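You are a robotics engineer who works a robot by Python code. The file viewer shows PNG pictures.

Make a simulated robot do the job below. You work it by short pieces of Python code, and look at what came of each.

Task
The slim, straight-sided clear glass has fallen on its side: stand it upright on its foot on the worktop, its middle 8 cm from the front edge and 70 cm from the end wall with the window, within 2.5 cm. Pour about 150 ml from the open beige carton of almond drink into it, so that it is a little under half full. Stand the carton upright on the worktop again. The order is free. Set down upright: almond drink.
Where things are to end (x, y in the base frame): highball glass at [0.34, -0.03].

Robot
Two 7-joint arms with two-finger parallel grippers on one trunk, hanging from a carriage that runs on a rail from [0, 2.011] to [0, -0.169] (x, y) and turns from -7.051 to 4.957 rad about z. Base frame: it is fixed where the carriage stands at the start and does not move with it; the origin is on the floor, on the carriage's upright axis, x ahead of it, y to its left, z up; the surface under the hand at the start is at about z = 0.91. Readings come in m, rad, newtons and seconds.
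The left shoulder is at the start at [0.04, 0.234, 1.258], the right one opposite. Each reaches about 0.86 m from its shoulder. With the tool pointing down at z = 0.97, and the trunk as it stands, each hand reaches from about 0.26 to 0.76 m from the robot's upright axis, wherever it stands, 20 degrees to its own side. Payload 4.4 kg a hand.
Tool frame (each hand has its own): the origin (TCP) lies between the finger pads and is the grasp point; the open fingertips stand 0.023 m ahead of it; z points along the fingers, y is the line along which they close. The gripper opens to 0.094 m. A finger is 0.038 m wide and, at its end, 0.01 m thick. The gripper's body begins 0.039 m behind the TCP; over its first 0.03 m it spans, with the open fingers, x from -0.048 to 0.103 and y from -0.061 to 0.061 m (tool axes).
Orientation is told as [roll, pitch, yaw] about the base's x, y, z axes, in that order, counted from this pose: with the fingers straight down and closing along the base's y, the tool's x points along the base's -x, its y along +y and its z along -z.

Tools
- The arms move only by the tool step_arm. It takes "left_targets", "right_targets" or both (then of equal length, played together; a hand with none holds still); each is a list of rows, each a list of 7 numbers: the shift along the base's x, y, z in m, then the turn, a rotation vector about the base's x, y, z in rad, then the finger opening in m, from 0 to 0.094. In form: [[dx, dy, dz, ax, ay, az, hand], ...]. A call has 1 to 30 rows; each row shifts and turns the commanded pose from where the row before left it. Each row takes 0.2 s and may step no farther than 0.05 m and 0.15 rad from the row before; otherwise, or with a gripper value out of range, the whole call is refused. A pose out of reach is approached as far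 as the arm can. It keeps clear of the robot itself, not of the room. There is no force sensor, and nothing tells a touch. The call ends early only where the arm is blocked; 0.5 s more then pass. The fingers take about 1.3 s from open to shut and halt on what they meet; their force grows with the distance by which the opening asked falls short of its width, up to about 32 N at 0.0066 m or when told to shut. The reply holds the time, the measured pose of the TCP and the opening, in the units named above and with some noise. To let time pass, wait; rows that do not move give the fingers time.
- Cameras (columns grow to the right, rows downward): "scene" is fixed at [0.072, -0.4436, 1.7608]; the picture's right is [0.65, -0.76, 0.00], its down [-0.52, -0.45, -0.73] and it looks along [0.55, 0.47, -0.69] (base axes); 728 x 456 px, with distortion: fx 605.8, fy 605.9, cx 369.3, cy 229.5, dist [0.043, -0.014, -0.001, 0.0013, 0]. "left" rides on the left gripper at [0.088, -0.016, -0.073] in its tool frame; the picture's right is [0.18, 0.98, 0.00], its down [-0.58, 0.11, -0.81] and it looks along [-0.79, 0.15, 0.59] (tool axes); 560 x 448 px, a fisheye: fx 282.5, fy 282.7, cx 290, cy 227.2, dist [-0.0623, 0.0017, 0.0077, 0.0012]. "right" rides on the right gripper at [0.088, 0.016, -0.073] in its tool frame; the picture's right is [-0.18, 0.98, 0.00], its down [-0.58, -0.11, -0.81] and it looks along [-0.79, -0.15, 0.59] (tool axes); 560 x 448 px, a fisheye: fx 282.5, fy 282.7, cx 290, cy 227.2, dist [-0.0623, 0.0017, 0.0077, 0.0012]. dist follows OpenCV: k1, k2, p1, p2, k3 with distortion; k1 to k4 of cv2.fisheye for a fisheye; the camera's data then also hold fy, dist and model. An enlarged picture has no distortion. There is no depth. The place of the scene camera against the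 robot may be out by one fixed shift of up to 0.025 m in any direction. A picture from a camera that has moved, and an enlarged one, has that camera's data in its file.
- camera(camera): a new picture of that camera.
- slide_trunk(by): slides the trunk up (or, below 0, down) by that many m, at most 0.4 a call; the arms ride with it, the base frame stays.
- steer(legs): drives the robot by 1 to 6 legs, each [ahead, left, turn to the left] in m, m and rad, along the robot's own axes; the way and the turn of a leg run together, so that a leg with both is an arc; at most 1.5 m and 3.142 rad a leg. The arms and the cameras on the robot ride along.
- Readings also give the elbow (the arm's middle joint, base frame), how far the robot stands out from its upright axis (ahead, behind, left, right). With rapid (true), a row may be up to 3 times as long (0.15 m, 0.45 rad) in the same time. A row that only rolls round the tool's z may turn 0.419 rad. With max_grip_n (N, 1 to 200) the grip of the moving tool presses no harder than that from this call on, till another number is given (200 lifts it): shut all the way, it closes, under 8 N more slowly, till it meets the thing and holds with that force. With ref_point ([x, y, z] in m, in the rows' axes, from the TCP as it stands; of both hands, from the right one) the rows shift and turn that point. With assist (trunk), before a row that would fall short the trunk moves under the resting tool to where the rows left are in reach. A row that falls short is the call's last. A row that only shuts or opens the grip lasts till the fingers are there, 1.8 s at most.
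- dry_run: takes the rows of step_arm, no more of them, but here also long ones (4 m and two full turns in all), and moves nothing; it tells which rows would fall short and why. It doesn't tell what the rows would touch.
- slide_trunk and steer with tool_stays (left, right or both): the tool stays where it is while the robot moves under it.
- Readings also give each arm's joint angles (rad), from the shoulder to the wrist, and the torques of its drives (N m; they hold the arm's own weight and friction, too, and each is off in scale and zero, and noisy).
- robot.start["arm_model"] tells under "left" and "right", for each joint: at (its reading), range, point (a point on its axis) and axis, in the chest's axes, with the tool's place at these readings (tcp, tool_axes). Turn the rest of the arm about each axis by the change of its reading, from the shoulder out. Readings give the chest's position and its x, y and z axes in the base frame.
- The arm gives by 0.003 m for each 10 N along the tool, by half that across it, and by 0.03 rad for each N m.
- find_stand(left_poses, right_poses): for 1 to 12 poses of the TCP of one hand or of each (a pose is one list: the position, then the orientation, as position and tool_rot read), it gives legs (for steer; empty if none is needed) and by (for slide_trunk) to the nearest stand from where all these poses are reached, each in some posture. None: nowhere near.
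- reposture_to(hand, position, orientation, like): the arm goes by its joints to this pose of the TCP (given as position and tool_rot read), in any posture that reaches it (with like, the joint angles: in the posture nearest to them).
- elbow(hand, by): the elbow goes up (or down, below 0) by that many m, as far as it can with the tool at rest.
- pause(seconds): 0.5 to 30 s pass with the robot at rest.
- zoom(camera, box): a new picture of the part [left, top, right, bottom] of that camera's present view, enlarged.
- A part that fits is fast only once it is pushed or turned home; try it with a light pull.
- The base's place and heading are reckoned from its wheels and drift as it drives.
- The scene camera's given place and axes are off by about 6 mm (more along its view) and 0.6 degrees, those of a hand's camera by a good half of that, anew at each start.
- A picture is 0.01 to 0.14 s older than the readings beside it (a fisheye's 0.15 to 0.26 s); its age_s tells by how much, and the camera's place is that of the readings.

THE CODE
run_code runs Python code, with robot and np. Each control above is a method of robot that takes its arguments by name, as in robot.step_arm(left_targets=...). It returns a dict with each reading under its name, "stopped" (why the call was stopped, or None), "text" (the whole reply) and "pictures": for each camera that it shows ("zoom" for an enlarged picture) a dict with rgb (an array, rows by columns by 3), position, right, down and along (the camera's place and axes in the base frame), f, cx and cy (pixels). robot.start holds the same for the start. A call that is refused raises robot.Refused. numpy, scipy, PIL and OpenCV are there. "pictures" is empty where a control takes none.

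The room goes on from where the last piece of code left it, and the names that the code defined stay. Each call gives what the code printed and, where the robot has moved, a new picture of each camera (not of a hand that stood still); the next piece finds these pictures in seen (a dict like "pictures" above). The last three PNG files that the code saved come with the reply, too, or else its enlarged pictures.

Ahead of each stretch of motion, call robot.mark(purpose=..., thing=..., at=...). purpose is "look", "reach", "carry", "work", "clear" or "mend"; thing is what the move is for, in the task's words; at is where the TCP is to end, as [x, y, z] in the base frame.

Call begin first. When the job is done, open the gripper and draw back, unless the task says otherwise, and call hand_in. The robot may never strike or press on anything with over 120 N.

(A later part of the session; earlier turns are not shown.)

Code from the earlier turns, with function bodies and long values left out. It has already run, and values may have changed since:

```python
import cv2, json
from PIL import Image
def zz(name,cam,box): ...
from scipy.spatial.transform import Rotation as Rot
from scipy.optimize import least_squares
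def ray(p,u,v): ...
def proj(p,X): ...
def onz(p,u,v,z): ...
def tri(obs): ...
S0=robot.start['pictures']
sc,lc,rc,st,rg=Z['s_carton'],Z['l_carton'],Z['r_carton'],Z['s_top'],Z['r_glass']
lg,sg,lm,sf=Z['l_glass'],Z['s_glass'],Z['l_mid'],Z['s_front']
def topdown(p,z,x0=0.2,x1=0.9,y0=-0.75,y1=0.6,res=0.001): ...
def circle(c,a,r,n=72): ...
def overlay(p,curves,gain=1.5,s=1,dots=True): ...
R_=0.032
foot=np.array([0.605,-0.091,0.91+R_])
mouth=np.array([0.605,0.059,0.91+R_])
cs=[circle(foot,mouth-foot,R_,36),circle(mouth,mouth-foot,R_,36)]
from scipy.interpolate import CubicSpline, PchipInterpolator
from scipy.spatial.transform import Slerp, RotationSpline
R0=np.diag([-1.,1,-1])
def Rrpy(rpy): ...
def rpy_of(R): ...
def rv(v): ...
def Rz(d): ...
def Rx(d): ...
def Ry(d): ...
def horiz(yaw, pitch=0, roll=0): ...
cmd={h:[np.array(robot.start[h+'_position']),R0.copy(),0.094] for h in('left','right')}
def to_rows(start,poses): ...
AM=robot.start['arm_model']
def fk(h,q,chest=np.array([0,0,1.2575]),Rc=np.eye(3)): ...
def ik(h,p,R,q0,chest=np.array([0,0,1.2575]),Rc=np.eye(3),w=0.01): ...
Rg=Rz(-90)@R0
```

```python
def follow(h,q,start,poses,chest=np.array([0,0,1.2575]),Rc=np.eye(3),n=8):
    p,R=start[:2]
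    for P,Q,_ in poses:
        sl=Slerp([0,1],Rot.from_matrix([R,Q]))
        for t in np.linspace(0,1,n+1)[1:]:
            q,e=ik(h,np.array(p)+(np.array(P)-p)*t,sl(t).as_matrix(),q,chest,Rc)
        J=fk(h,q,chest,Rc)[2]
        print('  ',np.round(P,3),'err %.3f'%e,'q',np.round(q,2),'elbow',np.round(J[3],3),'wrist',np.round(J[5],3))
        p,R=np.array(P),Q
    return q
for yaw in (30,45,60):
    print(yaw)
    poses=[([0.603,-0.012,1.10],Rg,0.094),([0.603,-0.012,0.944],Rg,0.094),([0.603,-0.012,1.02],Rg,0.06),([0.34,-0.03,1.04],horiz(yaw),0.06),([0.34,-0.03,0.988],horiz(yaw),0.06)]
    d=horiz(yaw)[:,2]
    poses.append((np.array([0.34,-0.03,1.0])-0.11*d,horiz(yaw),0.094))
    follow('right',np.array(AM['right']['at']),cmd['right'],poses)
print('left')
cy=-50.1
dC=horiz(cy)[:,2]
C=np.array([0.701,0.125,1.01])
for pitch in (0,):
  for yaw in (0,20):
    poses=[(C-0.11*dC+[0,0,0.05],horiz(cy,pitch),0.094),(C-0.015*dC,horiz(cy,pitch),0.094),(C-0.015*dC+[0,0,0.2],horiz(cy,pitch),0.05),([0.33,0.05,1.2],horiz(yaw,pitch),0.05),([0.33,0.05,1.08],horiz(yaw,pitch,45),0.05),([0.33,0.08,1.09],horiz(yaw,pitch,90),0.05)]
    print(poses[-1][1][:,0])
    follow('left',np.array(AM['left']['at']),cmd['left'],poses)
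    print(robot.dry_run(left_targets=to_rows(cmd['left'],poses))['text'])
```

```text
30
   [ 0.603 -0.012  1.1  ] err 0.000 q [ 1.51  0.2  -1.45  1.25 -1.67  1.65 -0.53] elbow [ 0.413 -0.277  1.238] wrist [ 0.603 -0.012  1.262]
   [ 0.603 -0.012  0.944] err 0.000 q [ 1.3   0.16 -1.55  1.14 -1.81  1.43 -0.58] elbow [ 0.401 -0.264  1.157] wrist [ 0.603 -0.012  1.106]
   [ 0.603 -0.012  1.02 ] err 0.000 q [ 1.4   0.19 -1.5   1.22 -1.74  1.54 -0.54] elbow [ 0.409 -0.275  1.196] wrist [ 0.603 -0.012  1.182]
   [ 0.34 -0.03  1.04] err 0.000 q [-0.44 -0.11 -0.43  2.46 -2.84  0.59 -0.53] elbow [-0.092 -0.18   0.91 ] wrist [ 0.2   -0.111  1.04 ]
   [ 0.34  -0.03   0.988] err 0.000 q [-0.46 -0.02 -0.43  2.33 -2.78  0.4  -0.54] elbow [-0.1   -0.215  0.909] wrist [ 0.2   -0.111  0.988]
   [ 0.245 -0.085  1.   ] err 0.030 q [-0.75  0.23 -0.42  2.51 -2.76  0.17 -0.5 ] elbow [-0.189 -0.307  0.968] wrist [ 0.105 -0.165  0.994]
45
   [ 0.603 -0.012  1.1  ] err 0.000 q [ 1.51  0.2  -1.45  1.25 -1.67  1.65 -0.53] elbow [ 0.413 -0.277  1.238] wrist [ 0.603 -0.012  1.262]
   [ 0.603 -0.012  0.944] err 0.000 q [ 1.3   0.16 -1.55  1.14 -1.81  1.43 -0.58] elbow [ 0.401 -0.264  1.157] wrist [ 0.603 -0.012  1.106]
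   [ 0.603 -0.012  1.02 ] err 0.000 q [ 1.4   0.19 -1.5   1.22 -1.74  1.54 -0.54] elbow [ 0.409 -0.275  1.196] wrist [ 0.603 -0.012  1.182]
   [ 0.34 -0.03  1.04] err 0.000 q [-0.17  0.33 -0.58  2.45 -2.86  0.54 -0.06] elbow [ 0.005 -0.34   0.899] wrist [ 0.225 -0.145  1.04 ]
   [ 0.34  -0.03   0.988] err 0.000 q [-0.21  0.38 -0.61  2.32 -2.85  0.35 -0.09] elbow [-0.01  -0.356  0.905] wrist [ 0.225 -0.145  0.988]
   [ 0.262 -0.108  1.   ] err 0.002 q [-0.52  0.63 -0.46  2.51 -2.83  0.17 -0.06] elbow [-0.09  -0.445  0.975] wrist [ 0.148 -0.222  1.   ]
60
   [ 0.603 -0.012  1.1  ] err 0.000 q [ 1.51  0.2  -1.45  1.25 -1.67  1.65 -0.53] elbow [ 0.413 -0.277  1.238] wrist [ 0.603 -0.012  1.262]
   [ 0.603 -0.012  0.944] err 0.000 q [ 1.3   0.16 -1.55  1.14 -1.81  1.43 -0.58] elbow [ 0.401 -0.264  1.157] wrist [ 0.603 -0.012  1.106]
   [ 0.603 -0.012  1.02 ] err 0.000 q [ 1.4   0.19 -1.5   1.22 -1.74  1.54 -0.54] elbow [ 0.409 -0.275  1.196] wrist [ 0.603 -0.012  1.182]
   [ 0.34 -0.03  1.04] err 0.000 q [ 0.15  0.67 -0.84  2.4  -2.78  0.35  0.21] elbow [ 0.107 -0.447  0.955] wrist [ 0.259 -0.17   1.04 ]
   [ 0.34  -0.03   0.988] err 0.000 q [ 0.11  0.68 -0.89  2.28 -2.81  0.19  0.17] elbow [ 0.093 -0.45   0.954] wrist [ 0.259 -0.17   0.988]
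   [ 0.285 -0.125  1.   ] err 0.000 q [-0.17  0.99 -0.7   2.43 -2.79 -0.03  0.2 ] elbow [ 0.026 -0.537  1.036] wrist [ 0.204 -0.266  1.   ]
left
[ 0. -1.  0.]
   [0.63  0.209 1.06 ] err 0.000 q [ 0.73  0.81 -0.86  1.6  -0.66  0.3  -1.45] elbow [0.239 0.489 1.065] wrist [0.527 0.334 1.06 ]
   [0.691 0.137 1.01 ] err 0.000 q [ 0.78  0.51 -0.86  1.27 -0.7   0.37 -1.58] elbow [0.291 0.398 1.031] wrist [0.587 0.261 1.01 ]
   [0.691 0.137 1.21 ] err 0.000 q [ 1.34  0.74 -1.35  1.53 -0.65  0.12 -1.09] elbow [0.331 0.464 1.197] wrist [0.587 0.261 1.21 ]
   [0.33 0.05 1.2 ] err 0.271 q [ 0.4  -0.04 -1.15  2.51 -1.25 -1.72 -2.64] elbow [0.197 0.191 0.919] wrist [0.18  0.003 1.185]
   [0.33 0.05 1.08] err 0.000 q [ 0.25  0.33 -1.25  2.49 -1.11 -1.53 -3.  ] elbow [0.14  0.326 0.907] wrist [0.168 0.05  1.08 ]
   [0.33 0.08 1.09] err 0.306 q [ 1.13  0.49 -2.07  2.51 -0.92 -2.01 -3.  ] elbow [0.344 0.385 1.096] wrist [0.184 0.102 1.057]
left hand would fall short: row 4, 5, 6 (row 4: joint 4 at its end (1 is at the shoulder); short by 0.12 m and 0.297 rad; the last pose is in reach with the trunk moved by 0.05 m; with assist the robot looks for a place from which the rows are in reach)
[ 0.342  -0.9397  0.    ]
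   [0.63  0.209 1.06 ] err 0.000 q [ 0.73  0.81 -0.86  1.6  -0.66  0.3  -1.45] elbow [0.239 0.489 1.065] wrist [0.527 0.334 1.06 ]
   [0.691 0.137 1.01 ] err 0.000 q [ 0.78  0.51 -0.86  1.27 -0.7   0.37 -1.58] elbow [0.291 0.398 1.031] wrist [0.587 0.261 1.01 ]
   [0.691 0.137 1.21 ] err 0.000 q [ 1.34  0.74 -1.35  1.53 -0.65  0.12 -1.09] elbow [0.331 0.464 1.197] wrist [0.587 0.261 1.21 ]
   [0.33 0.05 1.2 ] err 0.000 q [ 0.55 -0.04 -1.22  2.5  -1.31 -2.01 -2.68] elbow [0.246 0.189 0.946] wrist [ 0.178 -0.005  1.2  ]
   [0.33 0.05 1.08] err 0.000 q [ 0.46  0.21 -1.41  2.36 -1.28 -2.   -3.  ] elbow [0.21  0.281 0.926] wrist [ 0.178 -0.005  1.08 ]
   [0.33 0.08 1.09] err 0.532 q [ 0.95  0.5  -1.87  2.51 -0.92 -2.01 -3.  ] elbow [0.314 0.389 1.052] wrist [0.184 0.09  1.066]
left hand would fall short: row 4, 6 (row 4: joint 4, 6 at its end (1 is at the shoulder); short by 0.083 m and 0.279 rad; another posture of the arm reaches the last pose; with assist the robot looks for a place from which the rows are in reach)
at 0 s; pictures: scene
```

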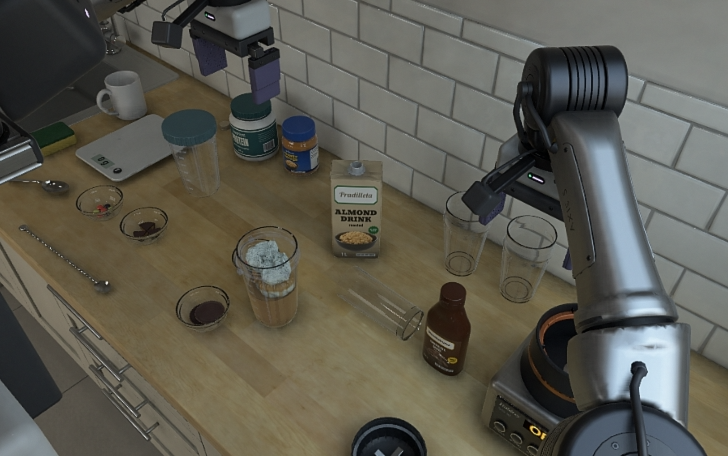

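```python
for dz in (0.10,0.15):
    ch=np.array([0,0,1.2575+dz]); print('dz',dz)
    for yaw in (0,10):
        st_=[cmd['left'][0]+[0,0,dz],R0,0.094]
        C=np.array([0.701,0.125,1.015])
        poses=[(C-0.11*dC+[0,0,0.05],horiz(cy),0.094),(C-0.015*dC,horiz(cy),0.094),(C-0.015*dC+[0,0,0.2],horiz(cy),0.05),([0.5,0.05,1.21],horiz(-25),0.05),([0.35,0.06,1.17],horiz(yaw,0,20),0.05),([0.33,0.05,1.07],horiz(yaw,0,45),0.05),([0.33,0.08,1.09],horiz(yaw,0,90),0.05)]
        follow('left',np.array(AM['left']['at']),st_,poses,ch)
        print()
    yaw=45
    q=follow('right',np.array(AM['right']['at']),cmd['right'],[([0.603,-0.012,1.10],Rg,0.094),([0.603,-0.012,0.944],Rg,0.094)])
    follow('right',q,[np.array([0.603,-0.012,0.944+dz]),Rg],[([0.34,-0.03,1.04],horiz(yaw),0.06),([0.34,-0.03,0.988],horiz(yaw),0.06),(np.array([0.34,-0.03,1.0])-0.12*horiz(yaw)[:,2],horiz(yaw),0.094)],ch)
PL=[list(C-0.015*dC)+list(rpy_of(horiz(cy))),[0.33,0.05,1.07]+list(rpy_of(horiz(0,0,45))),[0.33,0.08,1.09]+list(rpy_of(horiz(0,0,88))),[0.35,0.06,1.17]+list(rpy_of(horiz(0,0,20)))]
print(robot.find_stand(left_poses=[[float(x) for x in p] for p in PL])['text'])
```

```text
dz 0.1
   [0.63  0.209 1.065] err 0.000 q [ 0.56  0.66 -0.74  1.4  -0.58  0.44 -1.74] elbow [0.224 0.449 1.109] wrist [0.527 0.334 1.065]
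   [0.691 0.137 1.015] err 0.000 q [ 0.68  0.36 -0.74  0.99 -0.6   0.56 -1.9 ] elbow [0.282 0.348 1.094] wrist [0.587 0.261 1.015]
   [0.691 0.137 1.215] err 0.000 q [ 1.05  0.67 -1.14  1.45 -0.61  0.19 -1.37] elbow [0.317 0.445 1.215] wrist [0.587 0.261 1.215]
   [0.5  0.05 1.21] err 0.000 q [ 1.06  0.67 -1.49  2.24 -0.44 -1.1  -1.63] elbow [0.314 0.443 1.208] wrist [0.353 0.118 1.21 ]
   [0.35 0.06 1.17] err 0.000 q [ 0.85  0.43 -1.74  2.46 -0.88 -1.99 -2.16] elbow [0.303 0.362 1.121] wrist [0.188 0.06  1.17 ]
   [0.33 0.05 1.07] err 0.000 q [ 0.8   0.4  -1.96  2.24 -0.97 -2.   -2.34] elbow [0.287 0.353 1.1  ] wrist [0.168 0.05  1.07 ]
   [0.33 0.08 1.09] err 0.083 q [ 0.93  0.48 -2.08  2.35 -0.92 -2.01 -3.  ] elbow [0.308 0.383 1.14 ] wrist [0.17  0.091 1.089]

   [0.63  0.209 1.065] err 0.000 q [ 0.56  0.66 -0.74  1.4  -0.58  0.44 -1.74] elbow [0.224 0.449 1.109] wrist [0.527 0.334 1.065]
   [0.691 0.137 1.015] err 0.000 q [ 0.68  0.36 -0.74  0.99 -0.6   0.56 -1.9 ] elbow [0.282 0.348 1.094] wrist [0.587 0.261 1.015]
   [0.691 0.137 1.215] err 0.000 q [ 1.05  0.67 -1.14  1.45 -0.61  0.19 -1.37] elbow [0.317 0.445 1.215] wrist [0.587 0.261 1.215]
   [0.5  0.05 1.21] err 0.000 q [ 1.06  0.67 -1.49  2.24 -0.44 -1.1  -1.63] elbow [0.314 0.443 1.208] wrist [0.353 0.118 1.21 ]
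   [0.35 0.06 1.17] err 0.000 q [ 0.66  0.36 -1.56  2.4  -1.03 -2.01 -2.34] elbow [0.262 0.335 1.071] wrist [0.19  0.032 1.17 ]
   [0.33 0.05 1.07] err 0.000 q [ 0.6   0.37 -1.75  2.18 -1.09 -2.   -2.49] elbow [0.239 0.341 1.057] wrist [0.17  0.022 1.07 ]
   [0.33 0.08 1.09] err 0.205 q [ 0.82  0.49 -1.95  2.32 -0.97 -2.01 -3.  ] elbow [0.284 0.383 1.113] wrist [0.172 0.077 1.086]

   [ 0.603 -0.012  1.1  ] err 0.000 q [ 1.51  0.2  -1.45  1.25 -1.67  1.65 -0.53] elbow [ 0.413 -0.277  1.238] wrist [ 0.603 -0.012  1.262]
   [ 0.603 -0.012  0.944] err 0.000 q [ 1.3   0.16 -1.55  1.14 -1.81  1.43 -0.58] elbow [ 0.401 -0.264  1.157] wrist [ 0.603 -0.012  1.106]
   [ 0.34 -0.03  1.04] err 0.000 q [-0.22  0.41 -0.65  2.19 -2.86  0.19 -0.1 ] elbow [-0.013 -0.366  1.01 ] wrist [ 0.225 -0.145  1.04 ]
   [ 0.34  -0.03   0.988] err 0.000 q [-0.21  0.43 -0.69  2.04 -2.86  0.02 -0.1 ] elbow [-0.01  -0.371  1.011] wrist [ 0.225 -0.145  0.988]
   [ 0.255 -0.115  1.   ] err 0.000 q [-0.51  0.67 -0.57  2.21 -2.85 -0.15 -0.1 ] elbow [-0.085 -0.453  1.078] wrist [ 0.141 -0.229  1.   ]
dz 0.15
   [0.63  0.209 1.065] err 0.000 q [ 0.52  0.58 -0.7   1.26 -0.54  0.54 -1.88] elbow [0.221 0.424 1.138] wrist [0.527 0.334 1.065]
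   [0.691 0.137 1.015] err 0.000 q [ 0.68  0.27 -0.69  0.75 -0.55  0.7  -2.06] elbow [0.289 0.315 1.138] wrist [0.587 0.261 1.015]
   [0.691 0.137 1.215] err 0.000 q [ 0.92  0.61 -1.03  1.38 -0.58  0.26 -1.52] elbow [0.307 0.428 1.226] wrist [0.587 0.261 1.215]
   [0.5  0.05 1.21] err 0.000 q [ 0.78  0.64 -1.3   2.16 -0.56 -0.96 -1.73] elbow [0.27  0.434 1.187] wrist [0.353 0.118 1.21 ]
   [0.35 0.06 1.17] err 0.000 q [ 0.5   0.48 -1.52  2.35 -1.05 -1.68 -2.21] elbow [0.208 0.38  1.105] wrist [0.188 0.06  1.17 ]
   [0.33 0.05 1.07] err 0.000 q [ 0.46  0.47 -1.67  2.1  -1.16 -1.68 -2.37] elbow [0.191 0.375 1.093] wrist [0.168 0.05  1.07 ]
   [0.33 0.08 1.09] err 0.000 q [ 0.81  0.47 -2.04  2.2  -0.98 -1.98 -3.  ] elbow [0.281 0.379 1.158] wrist [0.168 0.08  1.09 ]

   [0.63  0.209 1.065] err 0.000 q [ 0.52  0.58 -0.7   1.26 -0.54  0.54 -1.88] elbow [0.221 0.424 1.138] wrist [0.527 0.334 1.065]
   [0.691 0.137 1.015] err 0.000 q [ 0.68  0.27 -0.69  0.75 -0.55  0.7  -2.06] elbow [0.289 0.315 1.138] wrist [0.587 0.261 1.015]
   [0.691 0.137 1.215] err 0.000 q [ 0.92  0.61 -1.03  1.38 -0.58  0.26 -1.52] elbow [0.307 0.428 1.226] wrist [0.587 0.261 1.215]
   [0.5  0.05 1.21] err 0.000 q [ 0.78  0.64 -1.3   2.16 -0.56 -0.96 -1.73] elbow [0.27  0.434 1.187] wrist [0.353 0.118 1.21 ]
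   [0.35 0.06 1.17] err 0.000 q [ 0.49  0.39 -1.5   2.3  -1.12 -1.85 -2.25] elbow [0.211 0.349 1.093] wrist [0.19  0.032 1.17 ]
   [0.33 0.05 1.07] err 0.000 q [ 0.44  0.39 -1.65  2.05 -1.17 -1.85 -2.41] elbow [0.191 0.348 1.083] wrist [0.17  0.022 1.07 ]
   [0.33 0.08 1.09] err 0.097 q [ 0.71  0.46 -1.92  2.17 -1.02 -2.01 -3.  ] elbow [0.259 0.374 1.135] wrist [0.171 0.063 1.088]

   [ 0.603 -0.012  1.1  ] err 0.000 q [ 1.51  0.2  -1.45  1.25 -1.67  1.65 -0.53] elbow [ 0.413 -0.277  1.238] wrist [ 0.603 -0.012  1.262]
   [ 0.603 -0.012  0.944] err 0.000 q [ 1.3   0.16 -1.55  1.14 -1.81  1.43 -0.58] elbow [ 0.401 -0.264  1.157] wrist [ 0.603 -0.012  1.106]
   [ 0.34 -0.03  1.04] err 0.000 q [-0.21  0.43 -0.69  2.04 -2.86  0.03 -0.1 ] elbow [-0.01  -0.371  1.061] wrist [ 0.225 -0.145  1.04 ]
   [ 0.34  -0.03   0.988] err 0.000 q [-0.18  0.42 -0.74  1.87 -2.86 -0.13 -0.1 ] elbow [-0.001 -0.369  1.059] wrist [ 0.225 -0.145  0.988]
   [ 0.255 -0.115  1.   ] err 0.000 q [-0.45  0.65 -0.64  2.05 -2.85 -0.28 -0.1 ] elbow [-0.072 -0.447  1.119] wrist [ 0.141 -0.229  1.   ]
solution.py:74: UserWarning: Gimbal lock detected. Setting third angle to zero since it is not possible to uniquely determine all angles.
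legs: [[0.0, 0.0752, 0.0]]
by: 0.0
at 0 s; pictures: scene
```

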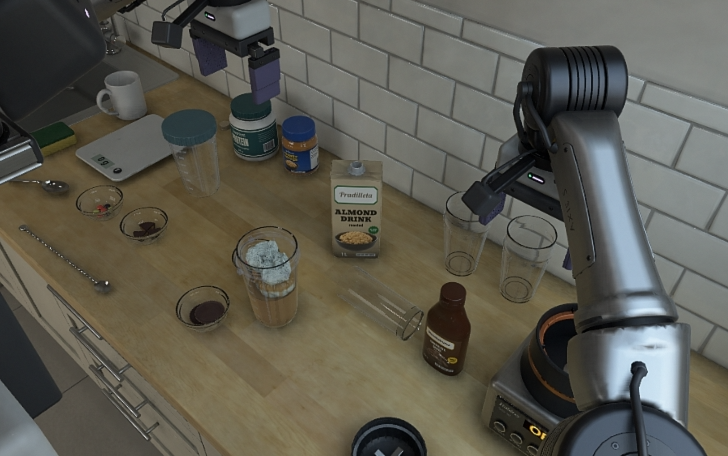

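```python
import warnings; warnings.filterwarnings('ignore')
for dz in (0.0,0.10):
    ch=np.array([0,0,1.2575+dz]); print('dz',dz)
    for yaw in (-90,-105):
        st_=[cmd['left'][0]+[0,0,dz],R0,0.094]
        C=np.array([0.701,0.125,1.015])
        def pp(th,zl):
            R=horiz(yaw,0,-th); return (np.array([0.33,-0.03,zl])-R@np.array([0.097,0,0.0135]),R,0.05)
        poses=[(C-0.11*dC+[0,0,0.05],horiz(cy),0.094),(C-0.015*dC,horiz(cy),0.094),(C-0.015*dC+[0,0,0.2],horiz(cy),0.05),([0.45,0.05,1.22],horiz(-70),0.05),([0.28,0.0,1.22],horiz(yaw,0,-10),0.05),pp(45,1.14),pp(90,1.10)]
        follow('left',np.array(AM['left']['at']),st_,poses,ch)
        if dz==0: print(robot.dry_run(left_targets=to_rows(cmd['left'],poses))['text'])
        print()
print(proj(S0['scene'],np.array([[0.04,0.234,1.258],[0.13,0.29,1.29],[0.357,0.399,1.384],[0.1,0,1.25],[0.15,0,1.25],[0.1,0,1.1],[0.15,0,1.1],[0.13,-0.03,1.05]])))
im=np.clip(S0['scene']['rgb'][:,:260].astype(float)*1.7,0,255).astype(np.uint8)
Image.fromarray(cv2.resize(im,None,fx=2,fy=2,interpolation=cv2.INTER_CUBIC)).save('o1.png')
```

```text
dz 0.0
   [0.63  0.209 1.065] err 0.000 q [ 0.74  0.81 -0.87  1.61 -0.66  0.29 -1.44] elbow [0.24  0.49  1.068] wrist [0.527 0.334 1.065]
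   [0.691 0.137 1.015] err 0.000 q [ 0.79  0.52 -0.87  1.28 -0.7   0.36 -1.56] elbow [0.292 0.4   1.034] wrist [0.587 0.261 1.015]
   [0.691 0.137 1.215] err 0.000 q [ 1.36  0.74 -1.36  1.53 -0.65  0.12 -1.07] elbow [0.332 0.464 1.201] wrist [0.587 0.261 1.215]
   [0.45 0.05 1.22] err 0.000 q [ 1.54  0.91 -1.65  2.26 -0.6  -0.15 -1.06] elbow [0.293 0.512 1.246] wrist [0.395 0.202 1.22 ]
   [0.28 0.   1.22] err 0.141 q [ 1.42  0.82 -1.58  2.51 -0.66 -0.01 -0.89] elbow [0.316 0.486 1.216] wrist [0.306 0.159 1.216]
   [ 0.261 -0.017  1.071] err 0.000 q [ 1.    0.76 -1.71  2.44 -0.79 -0.15 -0.66] elbow [0.284 0.471 1.097] wrist [0.261 0.145 1.071]
   [ 0.233 -0.017  1.1  ] err 0.083 q [ 0.96  0.76 -1.65  2.51 -0.47 -0.13 -0.2 ] elbow [0.279 0.469 1.087] wrist [0.245 0.144 1.09 ]
left hand would fall short: row 5, 6, 7 (row 5: joint 4 at its end (1 is at the shoulder); short by 0.051 m and 0.122 rad; the last pose is in reach with the trunk moved by 0.05 m; with assist the robot looks for a place from which the rows are in reach)

   [0.63  0.209 1.065] err 0.000 q [ 0.74  0.81 -0.87  1.61 -0.66  0.29 -1.44] elbow [0.24  0.49  1.068] wrist [0.527 0.334 1.065]
   [0.691 0.137 1.015] err 0.000 q [ 0.79  0.52 -0.87  1.28 -0.7   0.36 -1.56] elbow [0.292 0.4   1.034] wrist [0.587 0.261 1.015]
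   [0.691 0.137 1.215] err 0.000 q [ 1.36  0.74 -1.36  1.53 -0.65  0.12 -1.07] elbow [0.332 0.464 1.201] wrist [0.587 0.261 1.215]
   [0.45 0.05 1.22] err 0.000 q [ 1.54  0.91 -1.65  2.26 -0.6  -0.15 -1.06] elbow [0.293 0.512 1.246] wrist [0.395 0.202 1.22 ]
   [0.28 0.   1.22] err 0.000 q [ 1.36  0.81 -1.48  2.47 -0.52  0.2  -1.01] elbow [0.316 0.483 1.2  ] wrist [0.322 0.156 1.22 ]
   [0.267 0.001 1.071] err 0.000 q [ 1.01  0.8  -1.62  2.33 -0.41  0.28 -0.97] elbow [0.279 0.481 1.106] wrist [0.309 0.157 1.071]
   [0.24  0.008 1.1  ] err 0.000 q [ 1.17  0.82 -1.76  2.46 -0.05  0.17 -0.51] elbow [0.292 0.489 1.143] wrist [0.282 0.165 1.1  ]
every row is in reach

dz 0.1
   [0.63  0.209 1.065] err 0.000 q [ 0.56  0.66 -0.74  1.4  -0.58  0.44 -1.74] elbow [0.224 0.449 1.109] wrist [0.527 0.334 1.065]
   [0.691 0.137 1.015] err 0.000 q [ 0.68  0.36 -0.74  0.99 -0.6   0.56 -1.9 ] elbow [0.282 0.348 1.094] wrist [0.587 0.261 1.015]
   [0.691 0.137 1.215] err 0.000 q [ 1.05  0.67 -1.14  1.45 -0.61  0.19 -1.37] elbow [0.317 0.445 1.215] wrist [0.587 0.261 1.215]
   [0.45 0.05 1.22] err 0.000 q [ 1.07  0.88 -1.41  2.18 -0.62 -0.05 -1.35] elbow [0.271 0.505 1.236] wrist [0.395 0.202 1.22 ]
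   [0.28 0.   1.22] err 0.000 q [ 1.13  0.83 -1.66  2.49 -0.56 -0.11 -1.34] elbow [0.29  0.488 1.237] wrist [0.28  0.162 1.22 ]
   [ 0.261 -0.017  1.071] err 0.000 q [ 0.6   0.75 -1.5   2.21 -0.47  0.12 -1.25] elbow [0.208 0.465 1.113] wrist [0.261 0.145 1.071]
   [ 0.233 -0.017  1.1  ] err 0.000 q [ 0.64  0.76 -1.57  2.34 -0.09 -0.   -0.84] elbow [0.215 0.471 1.124] wrist [0.233 0.146 1.1  ]

   [0.63  0.209 1.065] err 0.000 q [ 0.56  0.66 -0.74  1.4  -0.58  0.44 -1.74] elbow [0.224 0.449 1.109] wrist [0.527 0.334 1.065]
   [0.691 0.137 1.015] err 0.000 q [ 0.68  0.36 -0.74  0.99 -0.6   0.56 -1.9 ] elbow [0.282 0.348 1.094] wrist [0.587 0.261 1.015]
   [0.691 0.137 1.215] err 0.000 q [ 1.05  0.67 -1.14  1.45 -0.61  0.19 -1.37] elbow [0.317 0.445 1.215] wrist [0.587 0.261 1.215]
   [0.45 0.05 1.22] err 0.000 q [ 1.07  0.88 -1.41  2.18 -0.62 -0.05 -1.35] elbow [0.271 0.505 1.236] wrist [0.395 0.202 1.22 ]
   [0.28 0.   1.22] err 0.000 q [ 1.07  0.8  -1.52  2.37 -0.57  0.28 -1.28] elbow [0.289 0.482 1.224] wrist [0.322 0.156 1.22 ]
   [0.267 0.001 1.071] err 0.000 q [ 0.79  0.76 -1.61  2.12 -0.4   0.42 -1.22] elbow [0.247 0.469 1.149] wrist [0.309 0.157 1.071]
   [0.24  0.008 1.1  ] err 0.000 q [ 0.95  0.79 -1.8   2.25 -0.09  0.31 -0.71] elbow [0.267 0.48  1.186] wrist [0.282 0.165 1.1  ]

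[[-141.6289  305.1601]
 [ -86.7235  215.5106]
 [  26.1829   39.8022]
 [  29.9153  398.2547]
 [  79.3735  363.6104]
 [  81.5148  471.0772]
 [ 121.6288  438.4191]
 [ 132.8483  487.5237]]
at 0 s; pictures: scene, o1.png
```

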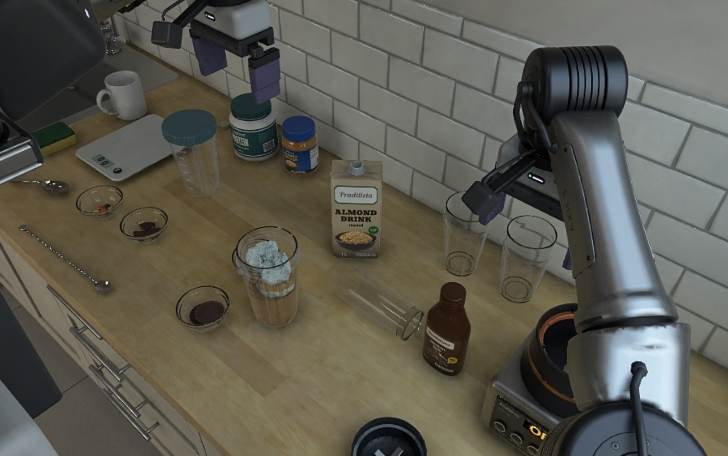

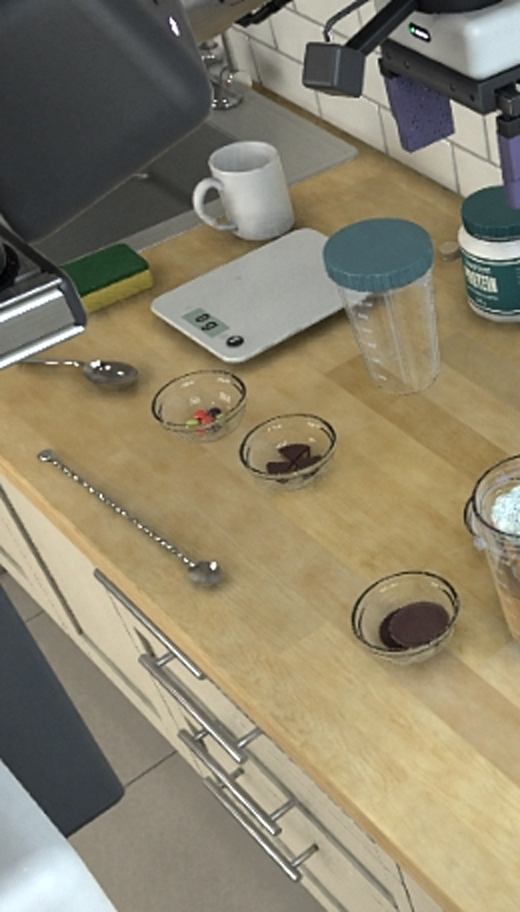

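```python
def path(start,wps,n,ease=(1,1),wr=0.2):
    P=np.array([start[0]]+[w[0] for w in wps],float); Rs=Rot.from_matrix([start[1]]+[w[1] for w in wps]); G=[start[2]]+[w[2] for w in wps]
    d=[np.hypot(np.linalg.norm(P[i+1]-P[i]),wr*(Rs[i+1]*Rs[i].inv()).magnitude())+1e-6 for i in range(len(wps))]
    s=np.r_[0,np.cumsum(d)]; s/=s[-1]
    fp=PchipInterpolator(s,P) if len(wps)>1 else (lambda t:P[0]+(P[1]-P[0])*t)
    V=np.array([(r*Rs[0].inv()).as_rotvec() for r in Rs])
    fr=PchipInterpolator(s,V) if len(wps)>1 else (lambda t:V[1]*t)
    t=np.linspace(0,1,1001); v=np.ones_like(t); a=0.3
    if ease[0]: v*=np.where(t<a,np.sin(np.pi/2*t/a),1)
    if ease[1]: v*=np.where(t>1-a,np.sin(np.pi/2*(1-t)/a),1)
    u=np.r_[0,np.cumsum((v[1:]+v[:-1])/2)];u/=u[-1]
    out=[]
    for k in range(1,n+1):
        x=float(np.interp(k/n,t,u)); out.append((np.array(fp(x)),rv(fr(x))@start[1],float(np.interp(x,s,G))))
    return out
def stepsize(h,poses):
    r=np.array(to_rows(cmd[h],poses)); return round(np.linalg.norm(r[:,:3],axis=1).max(),4),round(np.linalg.norm(r[:,3:6],axis=1).max(),3)
LOG=[]
def show(r):
    print('t',r['time_s'],'stopped',r['stopped'])
    for h in('left','right'):
        if h+'_position' in r:
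            e=np.array(r[h+'_position'])-cmd[h][0]; er=Rot.from_matrix(Rrpy(r[h+'_tool_rot'])@cmd[h][1].T).as_rotvec()
            print(h,r[h+'_position'],'err',e,er,'w',r[h+'_gripper_width'],'\n   q',r[h+'_joint angles'],'tau',r[h+'_joint torques'],'elbow',r[h+'_elbow'])
    print('chest',r.get('chest position'))
def go(left=None,right=None,quiet=False,**kw):
    a={}
    if left is not None: a['left_targets']=to_rows(cmd['left'],left)
    if right is not None: a['right_targets']=to_rows(cmd['right'],right)
    r=robot.step_arm(**a,**kw)
    if left is not None: cmd['left']=[np.array(left[-1][0]),left[-1][1],left[-1][2]]
    if right is not None: cmd['right']=[np.array(right[-1][0]),right[-1][1],right[-1][2]]
    LOG.append(r)
    if not quiet: show(r)
    if r['stopped']: print(r['text'])
    return r
def boxpts(lo,hi,n=5):
    g=np.meshgrid(*[np.linspace(a,b,n) for a,b in zip(lo,hi)]); return np.stack([x.ravel() for x in g],1)
def handpts(h,g):
    s=1 if h=='right' else -1
    return np.vstack([boxpts([-.019,g/2,-.04],[.019,g/2+.015,.023],3),boxpts([-.019,-g/2-.015,-.04],[.019,-g/2,.023],3),boxpts([-.03,-.061,-.105],[.03,.061,-.039]),boxpts([.07,s*.016-.018,-.1],[.108,s*.016+.018,-.06],3),boxpts([-.045,-.045,-.2],[.045,.045,-.11])])
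OBS={'bottle':(0.596,-0.158,0.04,1.088),'cup':(0.48,0.12,0.05,1.087),'lid':(0.395,-0.19,0.052,0.96),'bowl':(0.395,0.21,0.047,0.955),'candy':(0.53,0.222,0.047,0.955),'g1':(0.8,-0.053,0.045,1.07),'g2':(0.81,-0.168,0.045,1.07),'pb':(0.82,0.41,0.04,1.04),'shaker':(0.626,0.514,0.055,1.11),'carton1':(0.69,0.138,0.038,1.113),'carton2':(0.712,0.112,0.038,1.113)}
def clear(h,poses,extra=None,skip=()):
    res={}
    for i,(p,R,g) in enumerate(poses):
        X=handpts(h,g)
        if extra is not None: X=np.vstack([X,extra])
        W=X@R.T+p
        for k,(x,y,r_,t) in OBS.items():
            if k in skip: continue
            dr=np.hypot(W[:,0]-x,W[:,1]-y)-r_; dz=W[:,2]-t
            d=np.where((dr>0)&(dz>0),np.hypot(dr,dz),np.maximum(dr,dz)).min()
            if k not in res or d<res[k][0]: res[k]=(round(float(d),3),i)
        m=W[:,0]>0.25
        if m.any():
            d=W[m,2].min()-0.91
            if 'top' not in res or d<res['top'][0]: res['top']=(round(float(d),3),i)
    return {k:v for k,v in res.items() if v[0]<0.08}
P1=path(cmd['right'],[([0.592,-0.09,1.19],Rz(-62)@R0,0.094),([0.603,-0.010,1.06],Rg,0.094)],16)
print(stepsize('right',P1),clear('right',P1))
print(robot.dry_run(right_targets=to_rows(cmd['right'],P1))['text'])
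P2=path(P1[-1],[([0.603,-0.010,0.944],Rg,0.094)],8); print(clear('right',P2))
```

```text
(np.float64(0.0322), np.float64(0.143)) {'bottle': (0.055, 11), 'cup': (0.069, 15), 'carton1': (0.029, 15), 'carton2': (0.039, 15)}
every row is in reach
{'bottle': (0.063, 4), 'cup': (0.065, 5), 'carton1': (0.028, 0), 'carton2': (0.038, 0), 'top': (0.011, 7)}
at 0 s; pictures: scene
```

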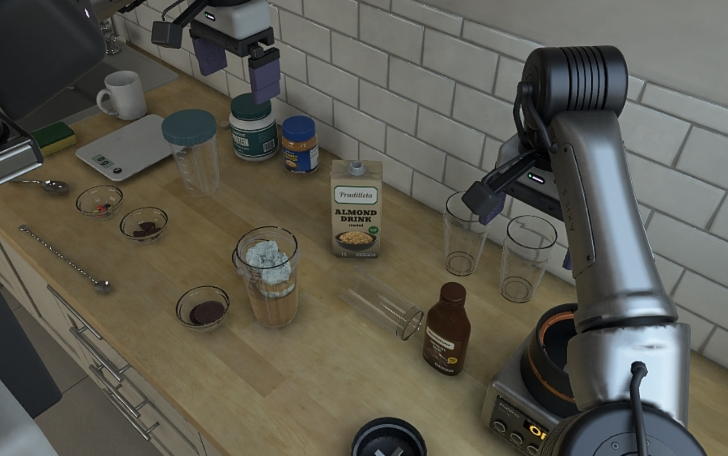

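```python
robot.mark(purpose='reach',thing='slim clear glass',at=[0.603,-0.010,0.944])
r=go(right=P1)
pr=robot.camera(camera='right')['pictures']['right']; A1=pr
R_=0.031
foot=np.array([0.603,-0.090,0.91+R_]);mouth=np.array([0.603,0.059,0.91+R_])
cs=[circle(foot,mouth-foot,R_,36),circle(mouth,mouth-foot,R_,36)]
Image.fromarray(overlay(pr,cs,gain=1.2,s=2)).save('o1.png')
```

```text
t 3.6 stopped None
left [0.498, 0.1436, 1.3714] err [ 0.     -0.0001  0.    ] [ 0.001 -0.001  0.001] w 0.0939 
   q [1.93, 0.527, -1.297, 1.566, -1.23, 2.011, -1.983] tau [17.25, -2.48, 7.42, -0.77, -0.18, -0.1, 0.05] elbow [0.3571, 0.3991, 1.3842]
right [0.6043, -0.0089, 1.0588] err [ 0.0013  0.0011 -0.0012] [-0.001   0.001  -0.0012] w 0.0939 
   q [1.627, 0.18, -1.782, 1.234, -1.45, 1.401, -0.532] tau [25.15, -0.54, 8.26, -2.18, 0.01, -0.08, -0.11] elbow [0.413, -0.2728, 1.2743]
chest [0.0005, 0.0004, 1.2576]
at 4 s; pictures: scene, right, o1.png
```

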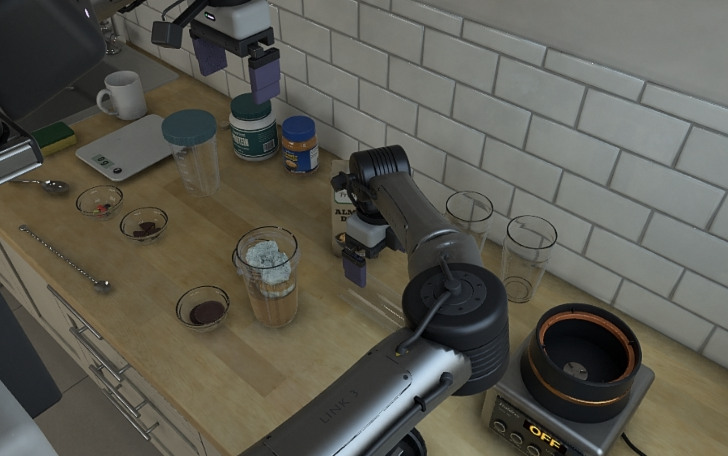

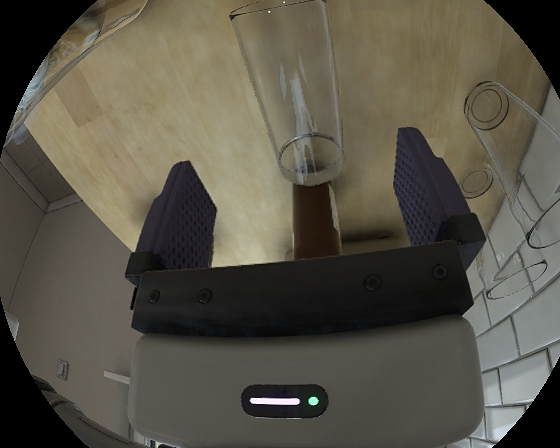

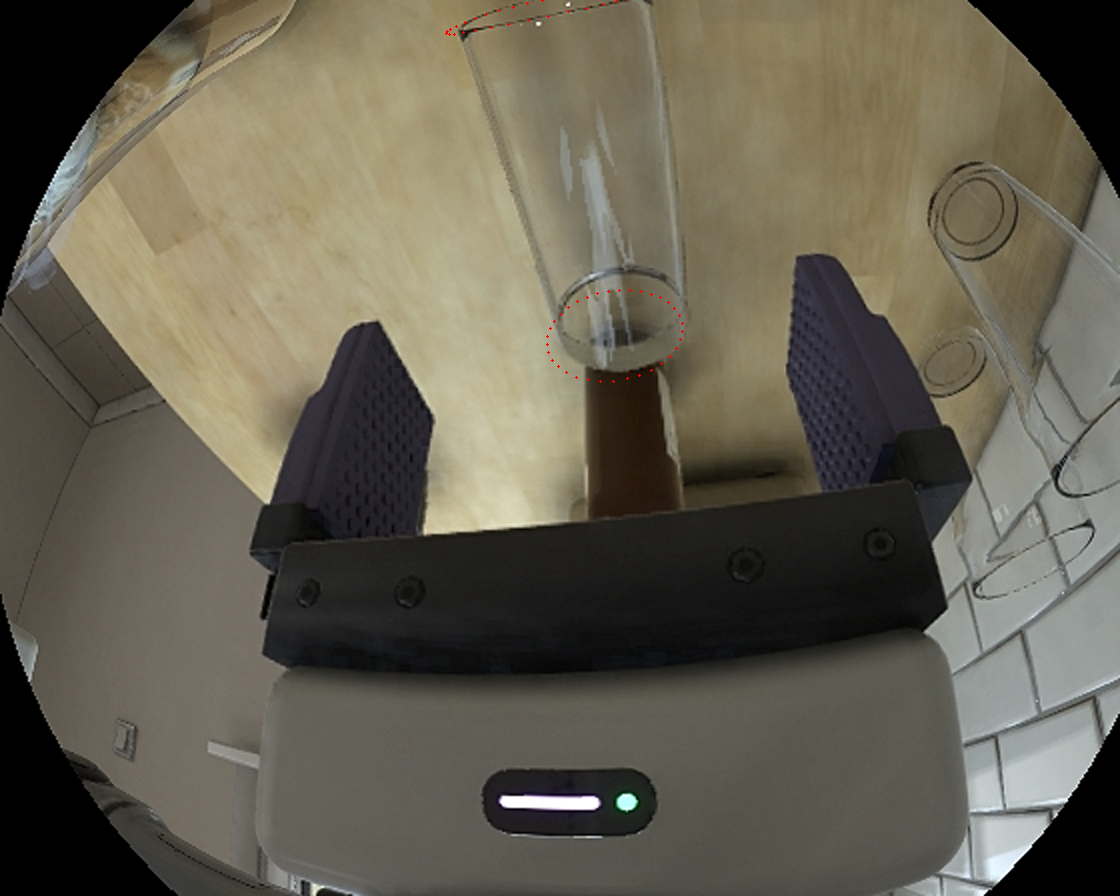

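```python
A1=robot.camera(camera='right')['pictures']['right']
a2=zz('a2','right',[200,0,400,200])
R_=0.031
foot=np.array([0.606,-0.088,0.91+R_]);mouth=np.array([0.606,0.059,0.91+R_])
cs=[circle(foot,mouth-foot,R_,36),circle(mouth,mouth-foot,R_,36)]
Image.fromarray(overlay(a2,cs,gain=1.1,s=2)).save('a2.png')
```

```text
a2 {'position': array([0.6198, 0.0781, 1.1336]), 'right': array([ 0.9825, -0.1864, -0.0007]), 'down': array([-0.1097, -0.581 ,  0.8065]), 'along': array([-0.1507, -0.7923, -0.5912]), 'f': 495.7, 'cx': 249.0, 'cy': 607.7, 'age_s': 0.191, 'rgb': (560, 560, 3)}
at 4 s; pictures: a2.png
```

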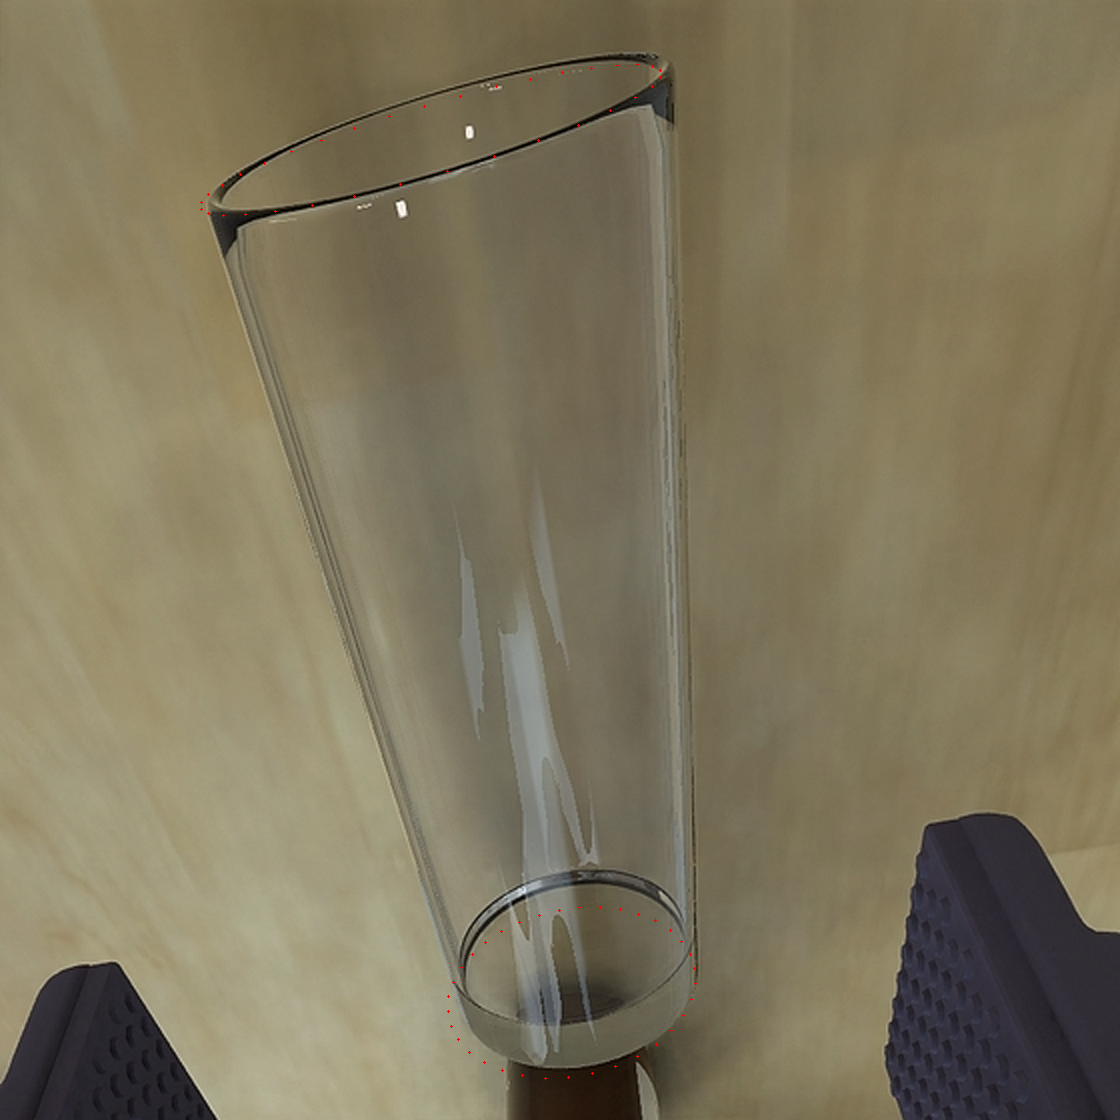

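```python
def now():
    r=robot.camera(camera='scene'); return r
r=now(); print(r.keys())
pos=np.array(LOG[-1]['right_position']); R=Rrpy(LOG[-1]['right_tool_rot'])
for (u,v) in [(118/2,965/2),(926/2,825/2)]:
    o,d=ray(a2,u,v); ot=R.T@(o-pos); dt=R.T@d
    print(ot, ot+dt*(0.023-ot[2])/dt[2])
def cdist(p,c,a,r_,uv):
    C=proj(p,circle(c,a,r_,720)); return np.array([np.min(np.linalg.norm(C-q,axis=1)) for q in uv])
rim_a2=np.array([(208,207),(240,172),(320,132),(440,92),(560,64),(640,53),(673,70),(650,97),(580,126),(494,158),(400,186),(300,210)])/2
floor_a2=np.array([(459,975),(470,925),(520,885),(585,870),(650,885),(690,935),(670,985),(620,1012),(545,1024),(485,1008)])/2
foot_a2=np.array([(465,1030),(500,1057),(560,1068),(620,1060),(670,1034)])/2
rim_lg=(np.array([(760,298),(772,335),(776,420),(770,505),(752,557),(740,500),(741,420),(746,340)])+[150,300])/2
floor_lg=(np.array([(235,199),(272,235),(296,300),(301,370),(290,425),(265,447),(235,405),(217,320),(214,240)])+[150,300])/2
foot_lg=(np.array([(165,205),(158,260),(168,345),(190,410)])+[150,300])/2
def res(x):
    xf,yf,xm,ym,rf,rm,hb,ri=x[:8]
    f=np.array([xf,yf,0.91+rf]);m=np.array([xm,ym,0.91+rm]);a=(m-f)/np.linalg.norm(m-f)
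    o=np.array([x[8],x[9],0])
    return np.r_[cdist(a2,m,a,rm,rim_a2),cdist(a2,f+a*hb,a,ri,floor_a2),cdist(a2,f,a,rf-0.001,foot_a2),cdist(lg,m+o,a,rm,rim_lg),cdist(lg,f+a*hb+o,a,ri,floor_lg),cdist(lg,f+o,a,rf-0.001,foot_lg)]
s=least_squares(res,[.607,-.088,.606,.06,.029,.031,.014,.027,0,0.001],x_scale=0.001,diff_step=None)
print(s.x,np.abs(s.fun).mean())
```

```text
dict_keys(['stopped', 'text', 'taken', 'pictures'])
[ 0.0869  0.0153 -0.0749] [ 0.0163 -0.046   0.023 ]
[ 0.0869  0.0153 -0.0749] [0.0178 0.0496 0.023 ]
[ 0.608  -0.0897  0.6077  0.0594  0.0298  0.0317  0.0132  0.0279 -0.0049 -0.0015] 0.9200092094046779
at 4 s; pictures: none, as the robot has not moved
```

```python
P2=path(cmd['right'],[([0.6045,-0.009,0.944],Rg,0.094)],8)
P2.append((P2[-1][0],Rg,0.0))
r=go(right=P2,max_grip_n=18)
```

```text
t 7.5 stopped None
left [0.498, 0.1437, 1.3714] err [0. 0. 0.] [ 0.001 -0.001  0.001] w 0.0939 
   q [1.93, 0.529, -1.297, 1.566, -1.23, 2.009, -1.983] tau [17.57, -2.8, 7.41, -0.99, -0.19, -0.06, 0.02] elbow [0.3571, 0.3991, 1.3842]
right [0.6046, -0.0087, 0.9447] err [0.0001 0.0003 0.0007] [0.     0.     0.0018] w 0.0623 
   q [1.454, 0.131, -1.845, 1.121, -1.55, 1.26, -0.571] tau [24.74, -1.63, 7.6, -1.9, 0.15, 0.11, -0.16] elbow [0.4118, -0.2522, 1.2058]
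chest [0.0005, 0.0004, 1.2576]
at 8 s; pictures: scene, right
```

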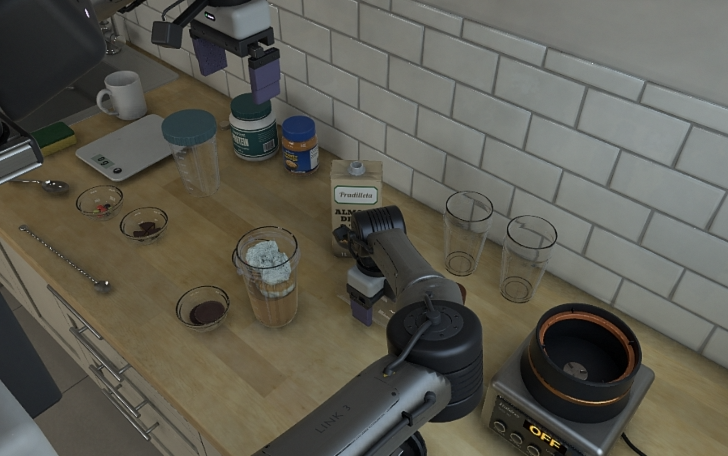

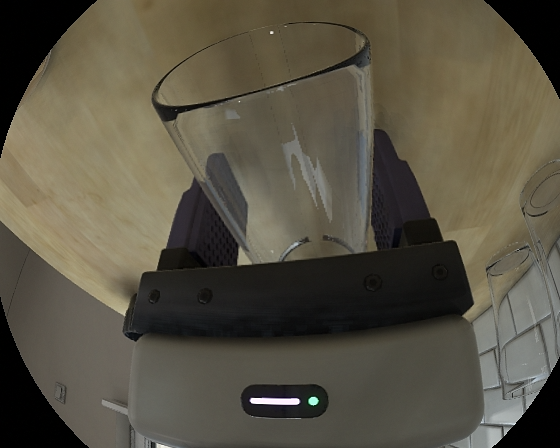

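```python
GRASP=dict(pos=np.array(LOG[-1]['right_position']),R=Rrpy(LOG[-1]['right_tool_rot']),pic=seen['right'])
robot.mark(purpose='carry',thing='slim clear glass',at=[0.34,-0.03,0.991])
r=robot.slide_trunk(by=0.10,tool_stays='left')
cmd['right'][0]=cmd['right'][0]+[0,0,0.10]
LOG.append(r); show(r); print(r['text'])
```

```text
t 10.2 stopped None
left [0.4982, 0.1437, 1.3712] err [ 0.0002  0.     -0.0002] [ 0.001 -0.001  0.001] w 0.0939 
   q [1.775, 0.6, -1.351, 1.751, -1.335, 1.864, -1.937] tau [17.85, -2.69, 8.22, -0.68, -0.16, -0.06, 0.02] elbow [0.3552, 0.4175, 1.4294]
right [0.6039, -0.0091, 1.0449] err [-0.0006 -0.0001  0.0009] [0.002  0.     0.0018] w 0.03 
   q [1.452, 0.131, -1.843, 1.122, -1.553, 1.26, -0.569] tau [24.22, -0.57, 7.9, -1.74, 0.09, -0.08, -0.08] elbow [0.4137, -0.2536, 1.3069]
chest [-0.0004, -0.0006, 1.3592]
time_s: 10.2
left_position: [0.4982, 0.1437, 1.3712]
left_tool_rot: [0.001, -0.001, 0.001]
left_gripper_width: 0.0939
left_joint angles: [1.775, 0.6, -1.351, 1.751, -1.335, 1.864, -1.937]
left_joint torques: [17.85, -2.69, 8.22, -0.68, -0.16, -0.06, 0.02]
left_elbow: [0.3552, 0.4175, 1.4294]
right_position: [0.6039, -0.0091, 1.0449]
right_tool_rot: [0.0, 0.002, -1.569]
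right_gripper_width: 0.03
right_joint angles: [1.452, 0.131, -1.843, 1.122, -1.553, 1.26, -0.569]
right_joint torques: [24.22, -0.57, 7.9, -1.74, 0.09, -0.08, -0.08]
right_elbow: [0.4137, -0.2536, 1.3069]
trunk travel left (down, up): [-0.575, 0.195]
robot x, y, heading: [-0.0011, 0.001, -0.002]
stands out: [0.658, 0.094, 0.495, 0.333]
chest position: [-0.0004, -0.0006, 1.3592]
chest axes: [[1.0, 0.0, 0.0001], [0.0, 1.0, 0.0], [-0.0001, 0.0, 1.0]]
at 11 s; pictures: scene, right
```

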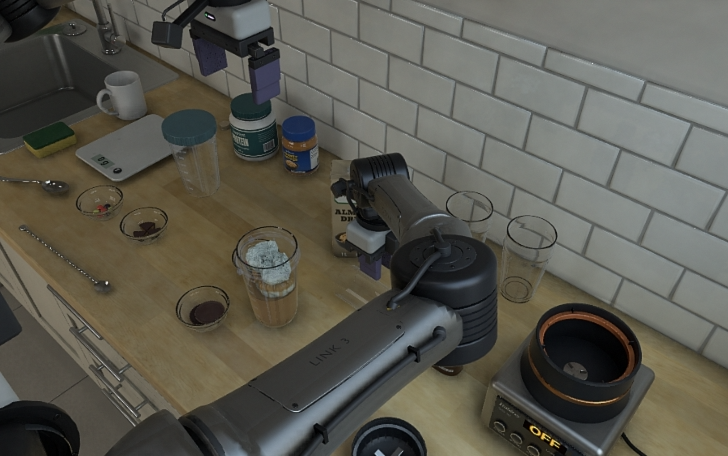

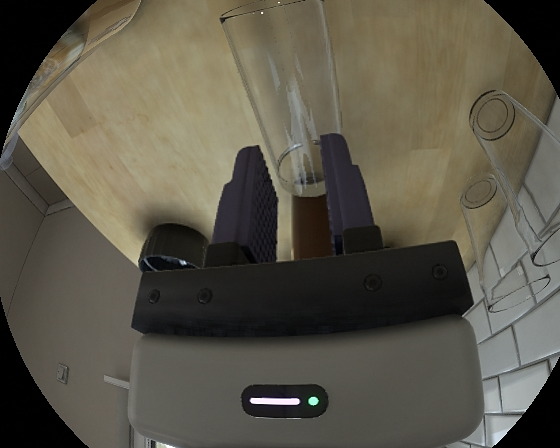

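```python
print(LOG[-2]['text'])
r=robot.pause(seconds=0.5); show(r)
a3=zz('a3','right',[190,0,400,210])
foot=np.array([0.608,-0.0897,0.91+.0298]);mouth=np.array([0.6077,0.0594,0.91+.0317])
cs=[circle(foot,mouth-foot,.0298,36),circle(mouth,mouth-foot,.0317,36)]
Image.fromarray(overlay(a3,cs,gain=1.1,s=2)).save('a3.png')
Image.fromarray(overlay(GRASP['pic'],cs,gain=1.3,s=2)).save('o1.png')
```

```text
time_s: 7.5
left_position: [0.498, 0.1437, 1.3714]
left_tool_rot: [0.001, -0.001, 0.001]
left_gripper_width: 0.0939
left_joint angles: [1.93, 0.529, -1.297, 1.566, -1.23, 2.009, -1.983]
left_joint torques: [17.57, -2.8, 7.41, -0.99, -0.19, -0.06, 0.02]
left_elbow: [0.3571, 0.3991, 1.3842]
right_position: [0.6046, -0.0087, 0.9447]
right_tool_rot: [0.0, 0.0, -1.569]
right_gripper_width: 0.0623
right_joint angles: [1.454, 0.131, -1.845, 1.121, -1.55, 1.26, -0.571]
right_joint torques: [24.74, -1.63, 7.6, -1.9, 0.15, 0.11, -0.16]
right_elbow: [0.4118, -0.2522, 1.2058]
right joints allow a turn about the tool's z of: [3.491, -2.443]
trunk travel left (down, up): [-0.475, 0.295]
robot x, y, heading: [-0.0011, 0.001, -0.002]
stands out: [0.658, 0.094, 0.475, 0.333]
chest position: [0.0005, 0.0004, 1.2576]
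chest axes: [[1.0, 0.0, 0.0], [0.0, 1.0, 0.0], [0.0, 0.0, 1.0]]
t 11.8 stopped None
left [0.4981, 0.1436, 1.3713] err [ 0.0001 -0.0001 -0.0001] [ 0.001 -0.001  0.001] w 0.0939 
   q [1.775, 0.6, -1.351, 1.751, -1.335, 1.864, -1.937] tau [17.64, -2.17, 8.17, -0.74, -0.2, -0.08, 0.04] elbow [0.3552, 0.4175, 1.4294]
right [0.604, -0.0094, 1.0445] err [-0.0005 -0.0004  0.0005] [0.002  0.     0.0018] w 0.0002 
   q [1.45, 0.131, -1.843, 1.121, -1.553, 1.26, -0.569] tau [25.49, -1.7, 7.95, -1.54, 0.12, 0.0, -0.08] elbow [0.4137, -0.2536, 1.3069]
chest [-0.0005, -0.0006, 1.3592]
a3 {'position': array([0.619 , 0.0783, 1.1192]), 'right': array([ 0.9828, -0.1846,  0.0008]), 'down': array([-0.1099, -0.5815,  0.8062]), 'along': array([-0.1483, -0.7924, -0.5917]), 'f': 480.5, 'cx': 264.5, 'cy': 589.1, 'age_s': 0.186, 'rgb': (560, 560, 3)}
at 12 s; pictures: scene, right, a3.png, o1.png
```

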